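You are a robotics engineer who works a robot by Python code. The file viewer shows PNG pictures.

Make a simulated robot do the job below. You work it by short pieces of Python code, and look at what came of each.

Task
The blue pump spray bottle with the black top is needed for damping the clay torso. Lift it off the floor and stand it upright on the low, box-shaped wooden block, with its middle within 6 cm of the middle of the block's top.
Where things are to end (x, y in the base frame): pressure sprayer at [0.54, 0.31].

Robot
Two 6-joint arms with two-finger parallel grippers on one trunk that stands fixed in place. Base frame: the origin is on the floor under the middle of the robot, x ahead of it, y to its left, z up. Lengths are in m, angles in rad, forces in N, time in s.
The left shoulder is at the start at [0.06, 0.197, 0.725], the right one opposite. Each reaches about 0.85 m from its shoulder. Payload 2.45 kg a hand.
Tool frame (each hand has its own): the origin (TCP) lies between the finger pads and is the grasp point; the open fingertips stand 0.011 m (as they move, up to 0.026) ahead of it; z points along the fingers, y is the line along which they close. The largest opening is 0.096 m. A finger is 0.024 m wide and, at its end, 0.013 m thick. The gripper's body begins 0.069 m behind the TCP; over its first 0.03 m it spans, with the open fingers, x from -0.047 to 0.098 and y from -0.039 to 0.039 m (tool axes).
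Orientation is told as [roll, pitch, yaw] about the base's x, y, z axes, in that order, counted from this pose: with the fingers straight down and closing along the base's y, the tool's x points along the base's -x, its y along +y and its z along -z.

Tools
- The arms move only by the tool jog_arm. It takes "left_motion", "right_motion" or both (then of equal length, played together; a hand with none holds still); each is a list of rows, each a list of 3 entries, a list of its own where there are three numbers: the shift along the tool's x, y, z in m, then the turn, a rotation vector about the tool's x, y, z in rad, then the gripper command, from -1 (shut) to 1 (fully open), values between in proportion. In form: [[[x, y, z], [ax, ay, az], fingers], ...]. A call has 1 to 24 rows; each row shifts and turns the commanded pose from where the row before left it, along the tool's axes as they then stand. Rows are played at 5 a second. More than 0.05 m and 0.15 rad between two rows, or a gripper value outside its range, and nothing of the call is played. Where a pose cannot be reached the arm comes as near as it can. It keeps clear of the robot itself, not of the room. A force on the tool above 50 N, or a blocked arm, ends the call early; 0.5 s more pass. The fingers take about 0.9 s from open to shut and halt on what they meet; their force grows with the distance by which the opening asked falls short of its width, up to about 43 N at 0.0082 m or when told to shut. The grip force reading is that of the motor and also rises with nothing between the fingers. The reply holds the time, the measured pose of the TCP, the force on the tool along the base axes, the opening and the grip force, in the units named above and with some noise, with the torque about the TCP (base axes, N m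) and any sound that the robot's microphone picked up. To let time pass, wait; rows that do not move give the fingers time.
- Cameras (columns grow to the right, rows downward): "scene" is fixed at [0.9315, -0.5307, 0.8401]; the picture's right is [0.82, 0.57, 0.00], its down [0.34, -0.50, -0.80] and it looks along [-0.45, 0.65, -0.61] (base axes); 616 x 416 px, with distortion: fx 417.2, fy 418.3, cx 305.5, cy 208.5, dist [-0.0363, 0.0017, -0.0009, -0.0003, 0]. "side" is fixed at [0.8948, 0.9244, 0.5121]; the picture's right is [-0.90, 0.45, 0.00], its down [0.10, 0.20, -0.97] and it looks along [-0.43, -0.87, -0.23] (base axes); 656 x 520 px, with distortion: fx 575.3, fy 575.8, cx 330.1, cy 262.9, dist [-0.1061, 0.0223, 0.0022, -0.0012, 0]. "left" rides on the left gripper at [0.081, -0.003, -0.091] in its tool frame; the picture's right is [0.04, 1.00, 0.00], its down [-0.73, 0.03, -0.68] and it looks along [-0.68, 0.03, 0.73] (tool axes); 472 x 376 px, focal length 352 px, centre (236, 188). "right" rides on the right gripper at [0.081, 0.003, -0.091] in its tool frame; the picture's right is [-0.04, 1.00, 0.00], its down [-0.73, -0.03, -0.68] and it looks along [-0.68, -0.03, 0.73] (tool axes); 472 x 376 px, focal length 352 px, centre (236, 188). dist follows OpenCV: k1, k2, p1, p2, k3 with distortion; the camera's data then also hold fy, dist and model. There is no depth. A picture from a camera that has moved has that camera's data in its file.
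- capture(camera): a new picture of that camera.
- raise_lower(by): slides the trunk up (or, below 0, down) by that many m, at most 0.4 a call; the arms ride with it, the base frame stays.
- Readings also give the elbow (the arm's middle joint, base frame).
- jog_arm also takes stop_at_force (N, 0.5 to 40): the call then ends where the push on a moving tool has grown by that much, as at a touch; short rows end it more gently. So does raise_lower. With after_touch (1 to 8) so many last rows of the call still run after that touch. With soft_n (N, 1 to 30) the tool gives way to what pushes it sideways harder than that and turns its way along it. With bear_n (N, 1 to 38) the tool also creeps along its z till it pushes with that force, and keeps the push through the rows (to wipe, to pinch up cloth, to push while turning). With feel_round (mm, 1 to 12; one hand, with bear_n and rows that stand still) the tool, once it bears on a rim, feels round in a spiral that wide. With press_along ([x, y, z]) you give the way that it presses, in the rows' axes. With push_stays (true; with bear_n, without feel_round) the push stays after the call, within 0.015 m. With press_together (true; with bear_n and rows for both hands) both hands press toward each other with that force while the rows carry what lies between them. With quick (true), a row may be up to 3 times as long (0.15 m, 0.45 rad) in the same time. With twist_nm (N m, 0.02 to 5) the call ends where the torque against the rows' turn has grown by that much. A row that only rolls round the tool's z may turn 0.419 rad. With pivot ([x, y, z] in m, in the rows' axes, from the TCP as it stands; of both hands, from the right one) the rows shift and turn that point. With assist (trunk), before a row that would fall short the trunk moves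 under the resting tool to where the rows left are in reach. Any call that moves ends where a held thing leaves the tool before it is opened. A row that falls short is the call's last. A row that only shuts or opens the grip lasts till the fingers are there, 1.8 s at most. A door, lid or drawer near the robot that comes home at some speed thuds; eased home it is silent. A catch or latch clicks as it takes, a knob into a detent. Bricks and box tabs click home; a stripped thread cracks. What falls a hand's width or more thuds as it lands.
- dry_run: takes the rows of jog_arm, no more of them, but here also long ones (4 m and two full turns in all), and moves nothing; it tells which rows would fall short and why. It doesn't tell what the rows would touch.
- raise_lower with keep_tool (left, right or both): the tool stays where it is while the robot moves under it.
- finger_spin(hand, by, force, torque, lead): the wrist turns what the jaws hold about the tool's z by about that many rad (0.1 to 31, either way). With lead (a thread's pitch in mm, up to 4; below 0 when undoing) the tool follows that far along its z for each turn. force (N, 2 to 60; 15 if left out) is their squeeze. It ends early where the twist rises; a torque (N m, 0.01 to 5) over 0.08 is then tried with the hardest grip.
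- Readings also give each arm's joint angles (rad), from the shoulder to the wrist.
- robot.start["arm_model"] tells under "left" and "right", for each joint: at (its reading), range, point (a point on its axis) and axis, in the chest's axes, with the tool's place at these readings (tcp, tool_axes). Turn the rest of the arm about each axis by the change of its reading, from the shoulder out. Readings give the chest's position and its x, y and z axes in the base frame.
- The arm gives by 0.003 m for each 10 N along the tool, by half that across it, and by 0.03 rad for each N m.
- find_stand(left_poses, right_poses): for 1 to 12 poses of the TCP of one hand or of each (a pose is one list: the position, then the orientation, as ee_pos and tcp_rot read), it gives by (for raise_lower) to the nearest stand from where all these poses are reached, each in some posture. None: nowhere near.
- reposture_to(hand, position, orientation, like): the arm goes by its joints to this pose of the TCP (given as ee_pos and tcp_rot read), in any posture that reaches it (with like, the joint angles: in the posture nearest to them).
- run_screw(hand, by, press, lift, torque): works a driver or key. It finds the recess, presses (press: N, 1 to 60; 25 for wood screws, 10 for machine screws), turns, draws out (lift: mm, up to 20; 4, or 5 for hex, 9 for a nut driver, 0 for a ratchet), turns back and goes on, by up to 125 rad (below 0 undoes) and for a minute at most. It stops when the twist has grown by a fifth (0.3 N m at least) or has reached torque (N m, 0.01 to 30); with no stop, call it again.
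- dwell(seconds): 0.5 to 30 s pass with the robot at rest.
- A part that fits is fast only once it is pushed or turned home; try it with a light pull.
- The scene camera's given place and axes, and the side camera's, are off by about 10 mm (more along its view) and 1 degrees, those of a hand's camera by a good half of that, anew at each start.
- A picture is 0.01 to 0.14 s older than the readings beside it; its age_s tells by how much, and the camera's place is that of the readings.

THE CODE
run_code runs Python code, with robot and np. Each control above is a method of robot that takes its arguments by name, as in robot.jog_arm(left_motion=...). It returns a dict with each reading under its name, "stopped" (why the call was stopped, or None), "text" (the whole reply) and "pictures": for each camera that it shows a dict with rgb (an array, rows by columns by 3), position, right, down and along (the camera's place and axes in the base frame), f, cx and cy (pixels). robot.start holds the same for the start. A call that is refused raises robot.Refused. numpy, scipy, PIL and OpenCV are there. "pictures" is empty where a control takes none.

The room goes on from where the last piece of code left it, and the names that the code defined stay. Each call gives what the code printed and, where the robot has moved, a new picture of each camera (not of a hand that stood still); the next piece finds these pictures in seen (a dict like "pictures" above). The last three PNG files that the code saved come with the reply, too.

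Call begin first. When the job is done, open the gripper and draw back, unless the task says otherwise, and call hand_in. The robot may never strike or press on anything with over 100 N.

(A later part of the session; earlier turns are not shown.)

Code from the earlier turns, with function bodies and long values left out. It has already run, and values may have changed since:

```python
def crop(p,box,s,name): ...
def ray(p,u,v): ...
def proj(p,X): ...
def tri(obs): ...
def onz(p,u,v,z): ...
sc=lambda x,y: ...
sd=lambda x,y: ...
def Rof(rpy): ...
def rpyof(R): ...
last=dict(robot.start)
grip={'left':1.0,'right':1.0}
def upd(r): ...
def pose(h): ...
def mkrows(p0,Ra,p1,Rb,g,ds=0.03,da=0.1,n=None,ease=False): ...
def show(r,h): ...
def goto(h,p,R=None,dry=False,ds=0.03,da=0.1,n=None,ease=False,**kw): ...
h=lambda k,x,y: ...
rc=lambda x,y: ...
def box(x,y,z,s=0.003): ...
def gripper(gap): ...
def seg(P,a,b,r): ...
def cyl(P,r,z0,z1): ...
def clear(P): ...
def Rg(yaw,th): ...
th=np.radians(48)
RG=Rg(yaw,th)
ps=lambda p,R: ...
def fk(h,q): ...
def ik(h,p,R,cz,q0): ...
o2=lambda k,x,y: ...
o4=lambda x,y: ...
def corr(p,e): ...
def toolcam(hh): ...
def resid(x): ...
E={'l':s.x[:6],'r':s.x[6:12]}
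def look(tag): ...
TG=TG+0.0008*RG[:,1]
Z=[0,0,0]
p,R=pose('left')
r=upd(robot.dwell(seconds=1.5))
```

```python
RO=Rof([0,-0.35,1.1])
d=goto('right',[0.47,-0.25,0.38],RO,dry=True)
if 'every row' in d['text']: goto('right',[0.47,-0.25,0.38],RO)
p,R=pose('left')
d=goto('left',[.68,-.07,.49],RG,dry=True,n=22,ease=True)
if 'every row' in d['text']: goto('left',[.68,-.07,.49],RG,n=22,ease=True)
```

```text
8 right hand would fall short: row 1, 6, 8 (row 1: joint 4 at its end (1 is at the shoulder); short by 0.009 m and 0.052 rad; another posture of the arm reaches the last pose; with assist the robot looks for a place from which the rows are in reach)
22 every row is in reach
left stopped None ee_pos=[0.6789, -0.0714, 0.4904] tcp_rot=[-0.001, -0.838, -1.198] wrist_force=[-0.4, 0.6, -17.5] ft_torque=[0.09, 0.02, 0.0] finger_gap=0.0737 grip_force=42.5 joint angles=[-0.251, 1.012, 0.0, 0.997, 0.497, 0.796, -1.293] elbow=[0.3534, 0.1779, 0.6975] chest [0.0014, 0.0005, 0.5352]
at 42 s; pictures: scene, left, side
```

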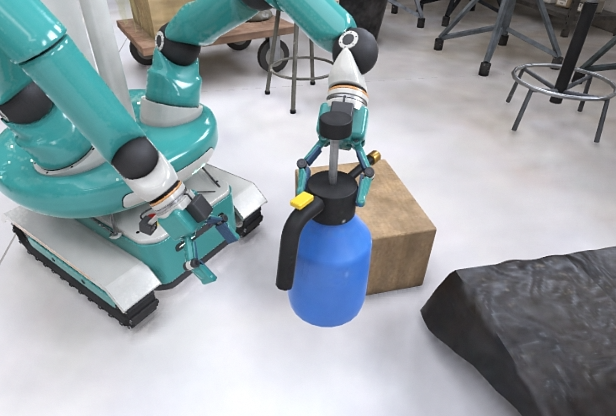

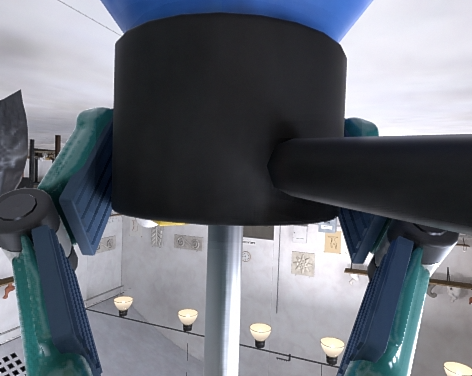

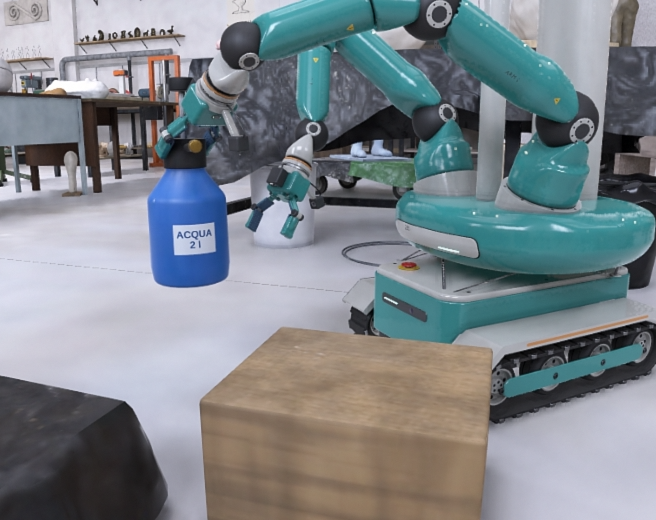

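```python
yp=-0.85;RP=Rg(yp,th);ap=np.array([np.cos(yp),np.sin(yp),0])
TP=np.array([.539,.308,.49])-.0045*ap
d=goto('left',TP,RP,dry=True,n=24,ease=True)
if 'every row' in d['text']: goto('left',TP,RP,n=24,ease=True)
r=upd(robot.dwell(seconds=1));show(r,'left');print(r.get('left_mean force'))
```

```text
24 every row is in reach
left stopped None ee_pos=[0.5355, 0.3125, 0.4886] tcp_rot=[-0.007, -0.841, -0.845] wrist_force=[0.0, 0.1, -16.3] ft_torque=[0.03, 0.02, -0.02] finger_gap=0.0737 grip_force=42.0 joint angles=[0.476, 0.361, 0.0, 1.775, 0.747, 0.806, -1.899] elbow=[0.193, 0.3694, 0.7968] chest [0.0012, 0.0008, 0.5352]
left stopped None ee_pos=[0.5356, 0.3127, 0.4883] tcp_rot=[-0.004, -0.838, -0.845] wrist_force=[-1.3, -0.1, -17.5] ft_torque=[0.1, 0.05, -0.03] finger_gap=0.0737 grip_force=42.1 joint angles=[0.476, 0.361, 0.0, 1.775, 0.745, 0.805, -1.899] elbow=[0.1949, 0.3662, 0.7943] chest [0.0012, 0.0008, 0.5352]
[0.08, -0.04, -17.22]
at 48 s; pictures: scene, left, side
```

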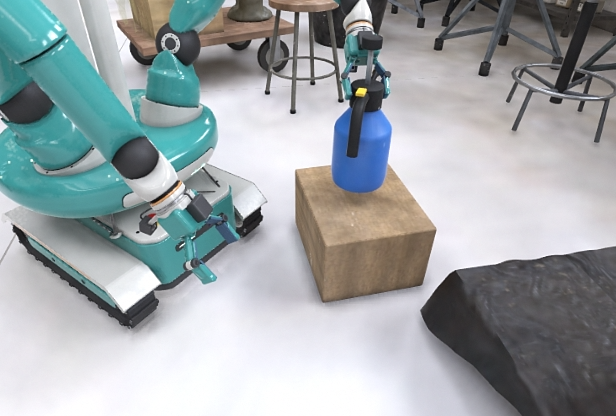

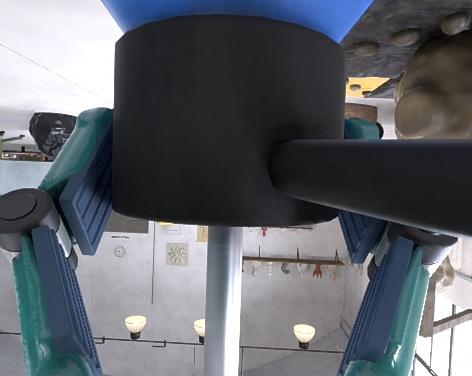

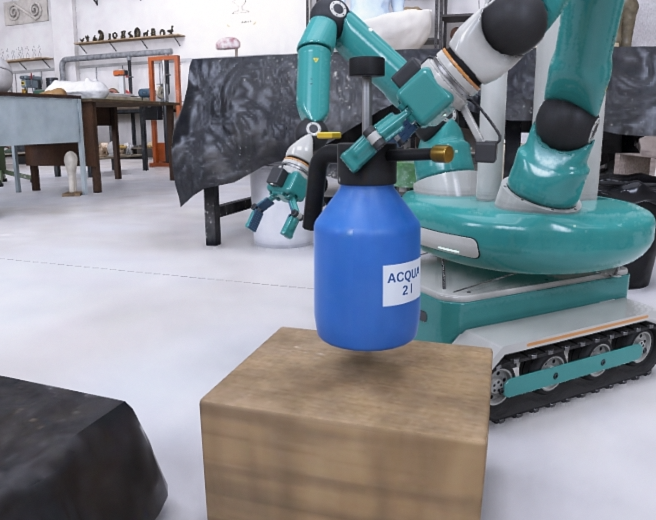

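```python
r=goto('left',[TP[0],TP[1],.445],RP,ds=.005,stop_at_force=6)
if not r['stopped']:
    r=goto('left',[TP[0],TP[1],.421],RP,n=24,stop_at_force=9)
r=upd(robot.dwell(seconds=1));show(r,'left');print(r.get('left_mean force'))
```

```text
left stopped None ee_pos=[0.5359, 0.3113, 0.4462] tcp_rot=[-0.007, -0.84, -0.842] wrist_force=[0.4, 0.5, -16.8] ft_torque=[0.1, 0.06, -0.02] finger_gap=0.0737 grip_force=41.5 joint angles=[0.506, 0.435, 0.0, 1.813, 0.826, 0.744, -2.035] elbow=[0.2133, 0.3721, 0.7785] chest [0.0012, 0.0008, 0.5352]
left stopped stopped in row 10 (left hand): the force on the tool changed by as much as was asked; the commanded pose now lies on the row's line, as far along as the tool got ee_pos=[0.534, 0.311, 0.4393] tcp_rot=[-0.001, -0.839, -0.849] wrist_force=[-2.4, -0.3, -10.4] ft_torque=[-0.06, 0.08, -0.05] finger_gap=0.0737 grip_force=42.1 joint angles=[0.515, 0.449, 0.0, 1.815, 0.84, 0.738, -2.061] elbow=[0.2158, 0.3782, 0.7736] chest [0.001, 0.0007, 0.5351]
left stopped None ee_pos=[0.5341, 0.311, 0.4394] tcp_rot=[-0.003, -0.839, -0.849] wrist_force=[-0.7, 0.3, -11.4] ft_torque=[-0.09, 0.11, -0.05] finger_gap=0.0737 grip_force=42.6 joint angles=[0.513, 0.449, 0.0, 1.815, 0.838, 0.738, -2.059] elbow=[0.2158, 0.3782, 0.7736] chest [0.001, 0.0008, 0.5352]
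[-1.71, -0.18, -11.32]
at 54 s; pictures: scene, left, side
```

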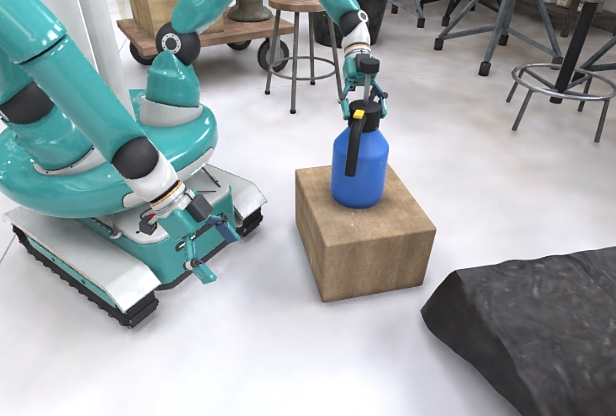

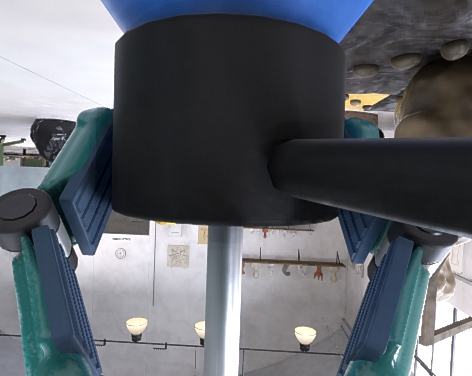

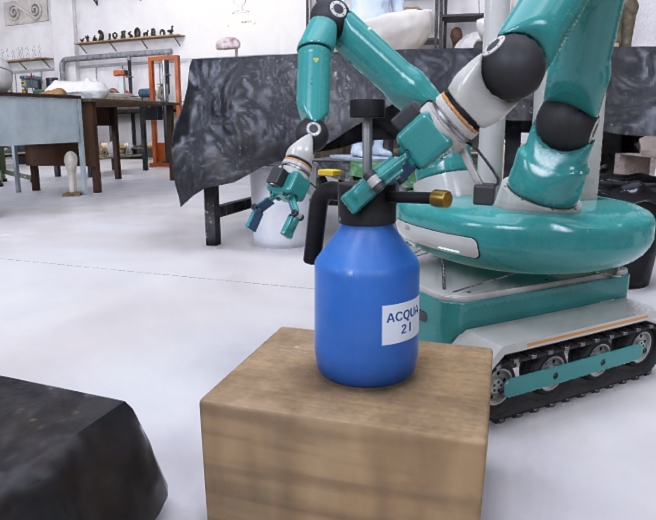

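```python
for i in range(6):
    p,R=pose('left')
    r=upd(robot.jog_arm(left_motion=[[(R.T@[0,0,-.001]).tolist(),Z,-1]]))
    r=upd(robot.dwell(seconds=0.8));f=r['left_mean force'];print(r['left_ee_pos'],f,r['left_ft_torque'])
    if f[2]>-3:break
```

```text
[0.5341, 0.311, 0.4393] [-1.73, -0.23, -11.57] [-0.06, 0.16, -0.07]
[0.5344, 0.3108, 0.4394] [-2.79, 0.49, -8.49] [-0.05, 0.17, -0.03]
[0.5342, 0.3111, 0.4393] [-3.93, 0.42, -4.28] [-0.09, 0.19, -0.04]
[0.5342, 0.3111, 0.4393] [-3.55, 0.71, -4.53] [-0.1, 0.21, -0.09]
[0.534, 0.3109, 0.4388] [-3.92, 1.6, -0.56] [-0.09, 0.17, -0.04]
at 60 s; pictures: scene, side
```

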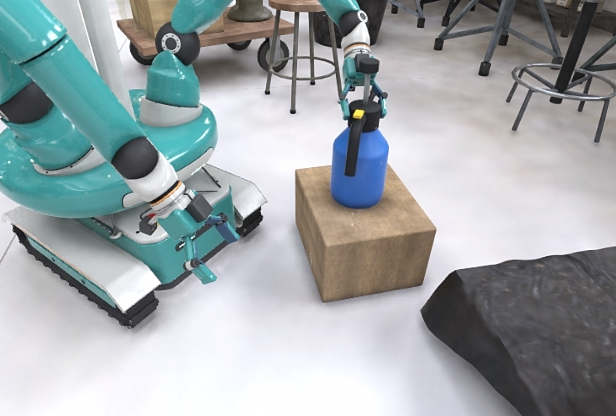

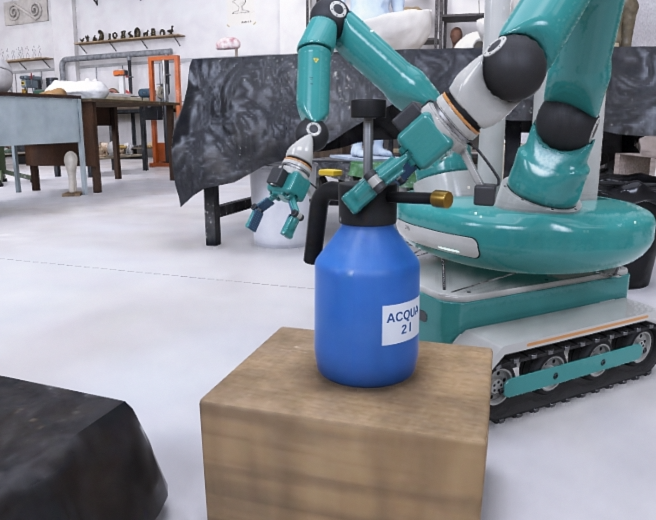

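```python
p,R=pose('left')
upd(robot.jog_arm(left_motion=[[(R.T@[-.0012,.0004,0]).tolist(),Z,-1]]))
r=upd(robot.dwell(seconds=0.8));print(r['left_ee_pos'],r['left_mean force'],r['left_ft_torque'])
r=upd(robot.jog_arm(left_motion=[[Z,Z,g] for g in(.3,.38,.45,.5,.55,.6,.65,.72,.8,.9,1,1,1,1)]))
grip['left']=1;show(r,'left');print(r.get('left_mean force'));print(r['text'][-300:])
```

```text
[0.5336, 0.311, 0.4387] [-2.61, 1.68, -3.38] [-0.11, 0.1, -0.04]
left stopped None ee_pos=[0.5325, 0.3127, 0.4366] tcp_rot=[0.003, -0.841, -0.852] wrist_force=[-0.2, 0.5, -0.8] ft_torque=[0.0, -0.01, 0.0] finger_gap=0.0961 grip_force=0.0 joint angles=[0.518, 0.449, 0.0, 1.822, 0.848, 0.733, -2.077] elbow=[0.214, 0.3753, 0.7741] chest [0.001, 0.0002, 0.5362]
[-0.07, 0.06, -3.39]
 0.0, 2.279, -2.871, 0.37, 2.382]
right_elbow: [0.2945, -0.2813, 0.7617]
left joints allow a turn about the tool's z of: [0.873, -5.061]
trunk travel left (down, up): [-0.011, 0.579]
chest position: [0.001, 0.0002, 0.5362]
chest axes: [[1.0, 0.0, -0.0007], [0.0, 1.0, -0.0001], [0.0007, 0.0001, 1.0]]
at 67 s; pictures: scene, left, side
```

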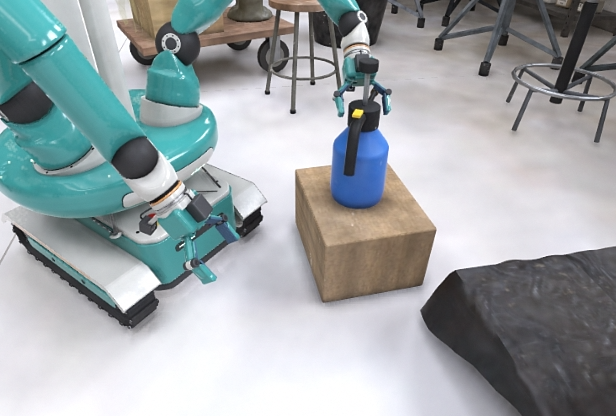

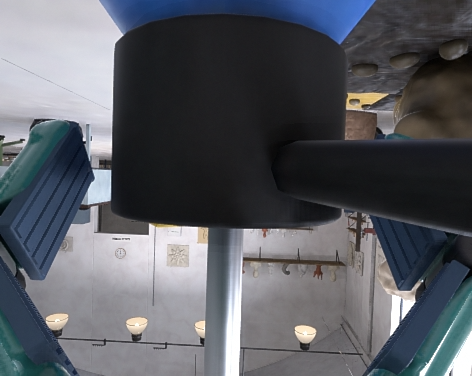

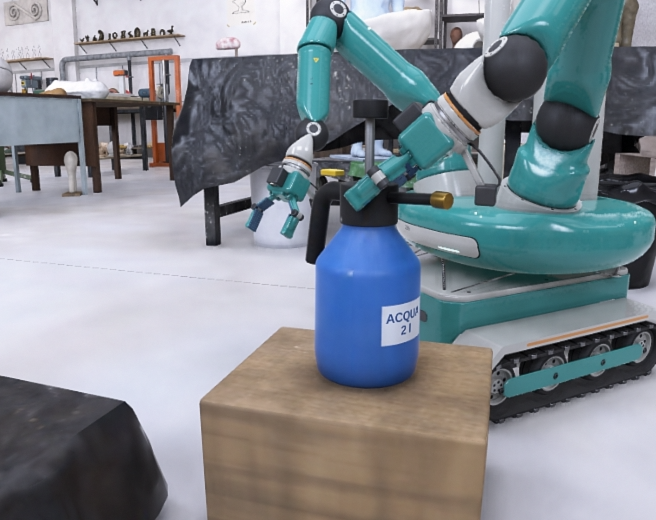

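```python
p,R=pose('left')
tgt=p-.17*R[:,2]+[0,0,.01]
d=goto('left',tgt,R,dry=True,ds=.01)
r=goto('left',p-.06*R[:,2]+[0,0,.003],R,ds=.005,stop_at_force=3)
if not r['stopped'] and 'every row' in d['text']: goto('left',tgt,R,ds=.015)
r=upd(robot.dwell(seconds=2));print(r['left_mean force'])
```

```text
18 every row is in reach
left stopped None ee_pos=[0.5044, 0.3438, 0.477] tcp_rot=[0.003, -0.841, -0.852] wrist_force=[0.0, 0.0, 0.2] ft_torque=[-0.02, 0.0, 0.0] finger_gap=0.0961 grip_force=0.0 joint angles=[0.59, 0.34, 0.0, 1.813, 0.761, 0.857, -2.012] elbow=[0.1807, 0.3762, 0.7922] chest [0.0009, 0.0002, 0.5362]
left stopped None ee_pos=[0.4497, 0.4085, 0.5598] tcp_rot=[0.003, -0.841, -0.852] wrist_force=[-0.3, 0.1, 0.1] ft_torque=[-0.02, -0.03, -0.03] finger_gap=0.0961 grip_force=0.0 joint angles=[0.74, 0.178, 0.0, 1.677, 0.642, 1.171, -1.911] elbow=[0.1298, 0.3692, 0.8163] chest [0.0009, 0.0002, 0.5362]
[-0.06, -0.02, 0.15]
at 74 s; pictures: scene, left, side
```

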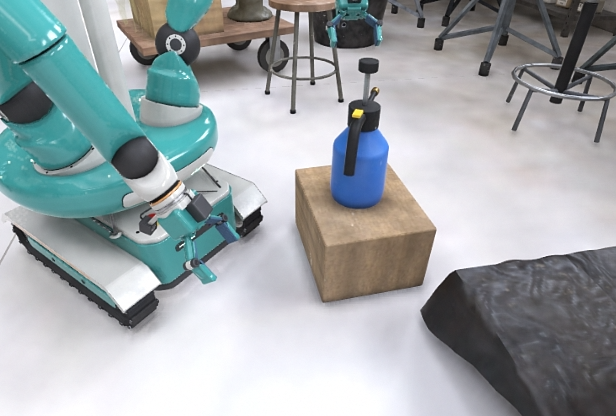

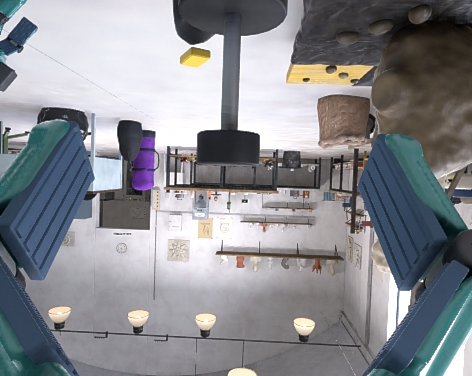

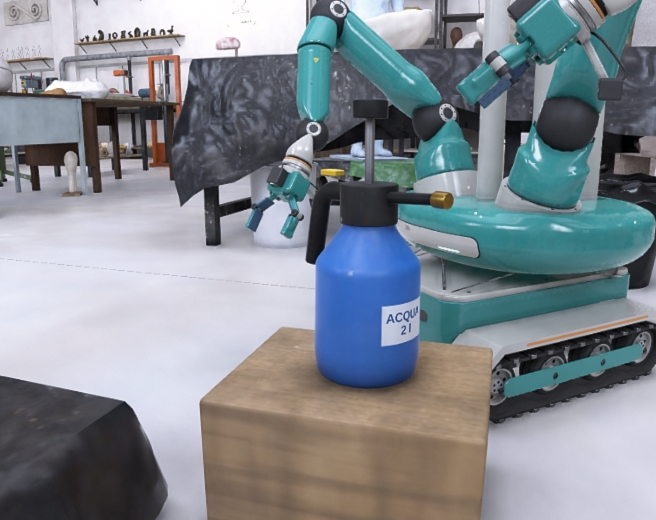

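```python
a=dict(seen);upd(robot.dwell(seconds=3))
S2=robot.capture(camera='scene')['pictures']['scene'];D2=robot.capture(camera='side')['pictures']['side'];L2=robot.capture(camera='left')['pictures']['left']
print('knob fixed cams',tri([(S2,369,61),(D2,370,101)]),'cap',tri([(S2,365,104),(D2,369.5,185)]))
print('knob side+left',tri([(D2,370,101),(corr(L2,E['l']),228,163)]))
cs=[tri([(S2,*s),(D2,*d)])[0] for s,d in(((296,170),(491,349)),((385,160),(489,440)),((436,229),(200,402)),((326,246),(281,327)))]
print('block middle',np.mean(cs,0))
print('change in side picture round sprayer',np.abs(D2['rgb'][95:390,300:455].astype(float)-a['side']['rgb'][95:390,300:455]).mean())
crop(D2,(180,70,520,520),2,'a.png')
```

```text
knob fixed cams (array([0.5283, 0.2977, 0.5471]), [0.0001, 0.0001]) cap (array([0.5276, 0.2995, 0.4456]), [0.0019, 0.0019])
knob side+left (array([0.5351, 0.3091, 0.5488]), [0.0025, 0.0025])
block middle [0.535775 0.29655  0.190475]
change in side picture round sprayer 1.2394824129761255
at 77 s; pictures: scene, side, a.png
```

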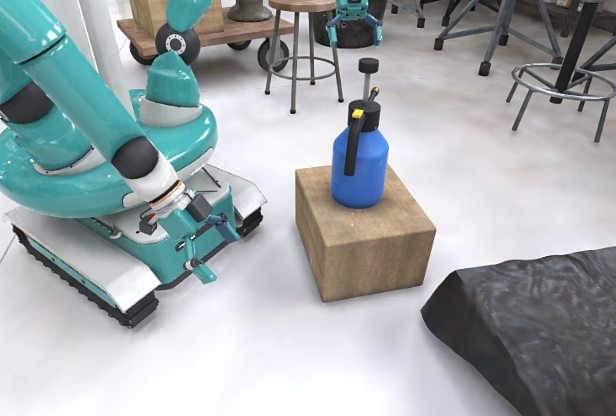

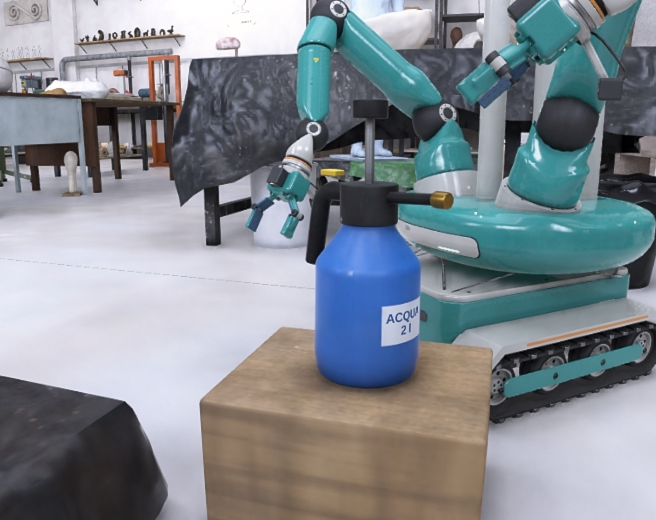

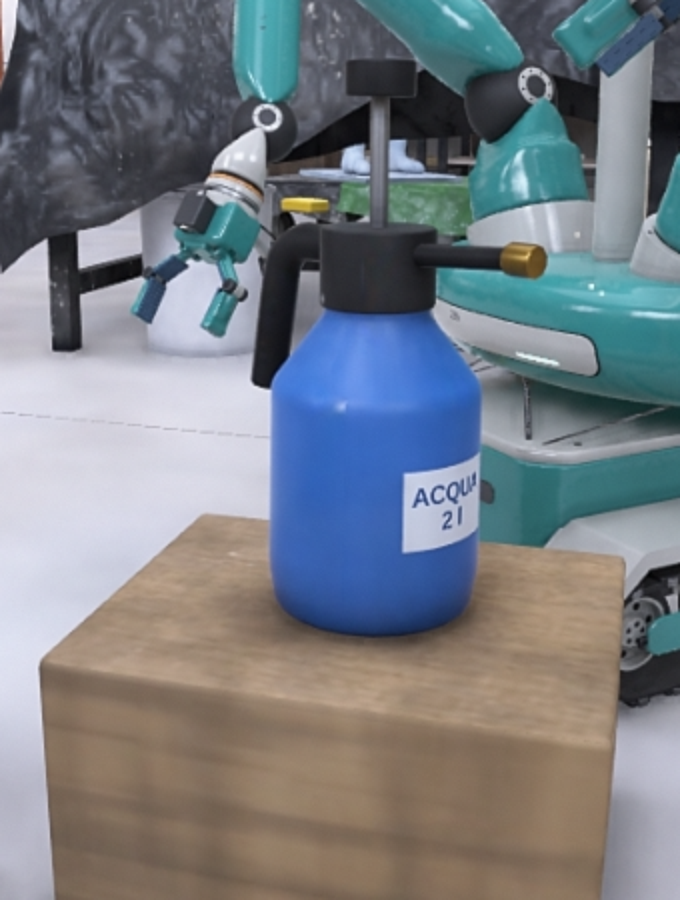

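Request:
hand_in()

```text
Handed in.
```

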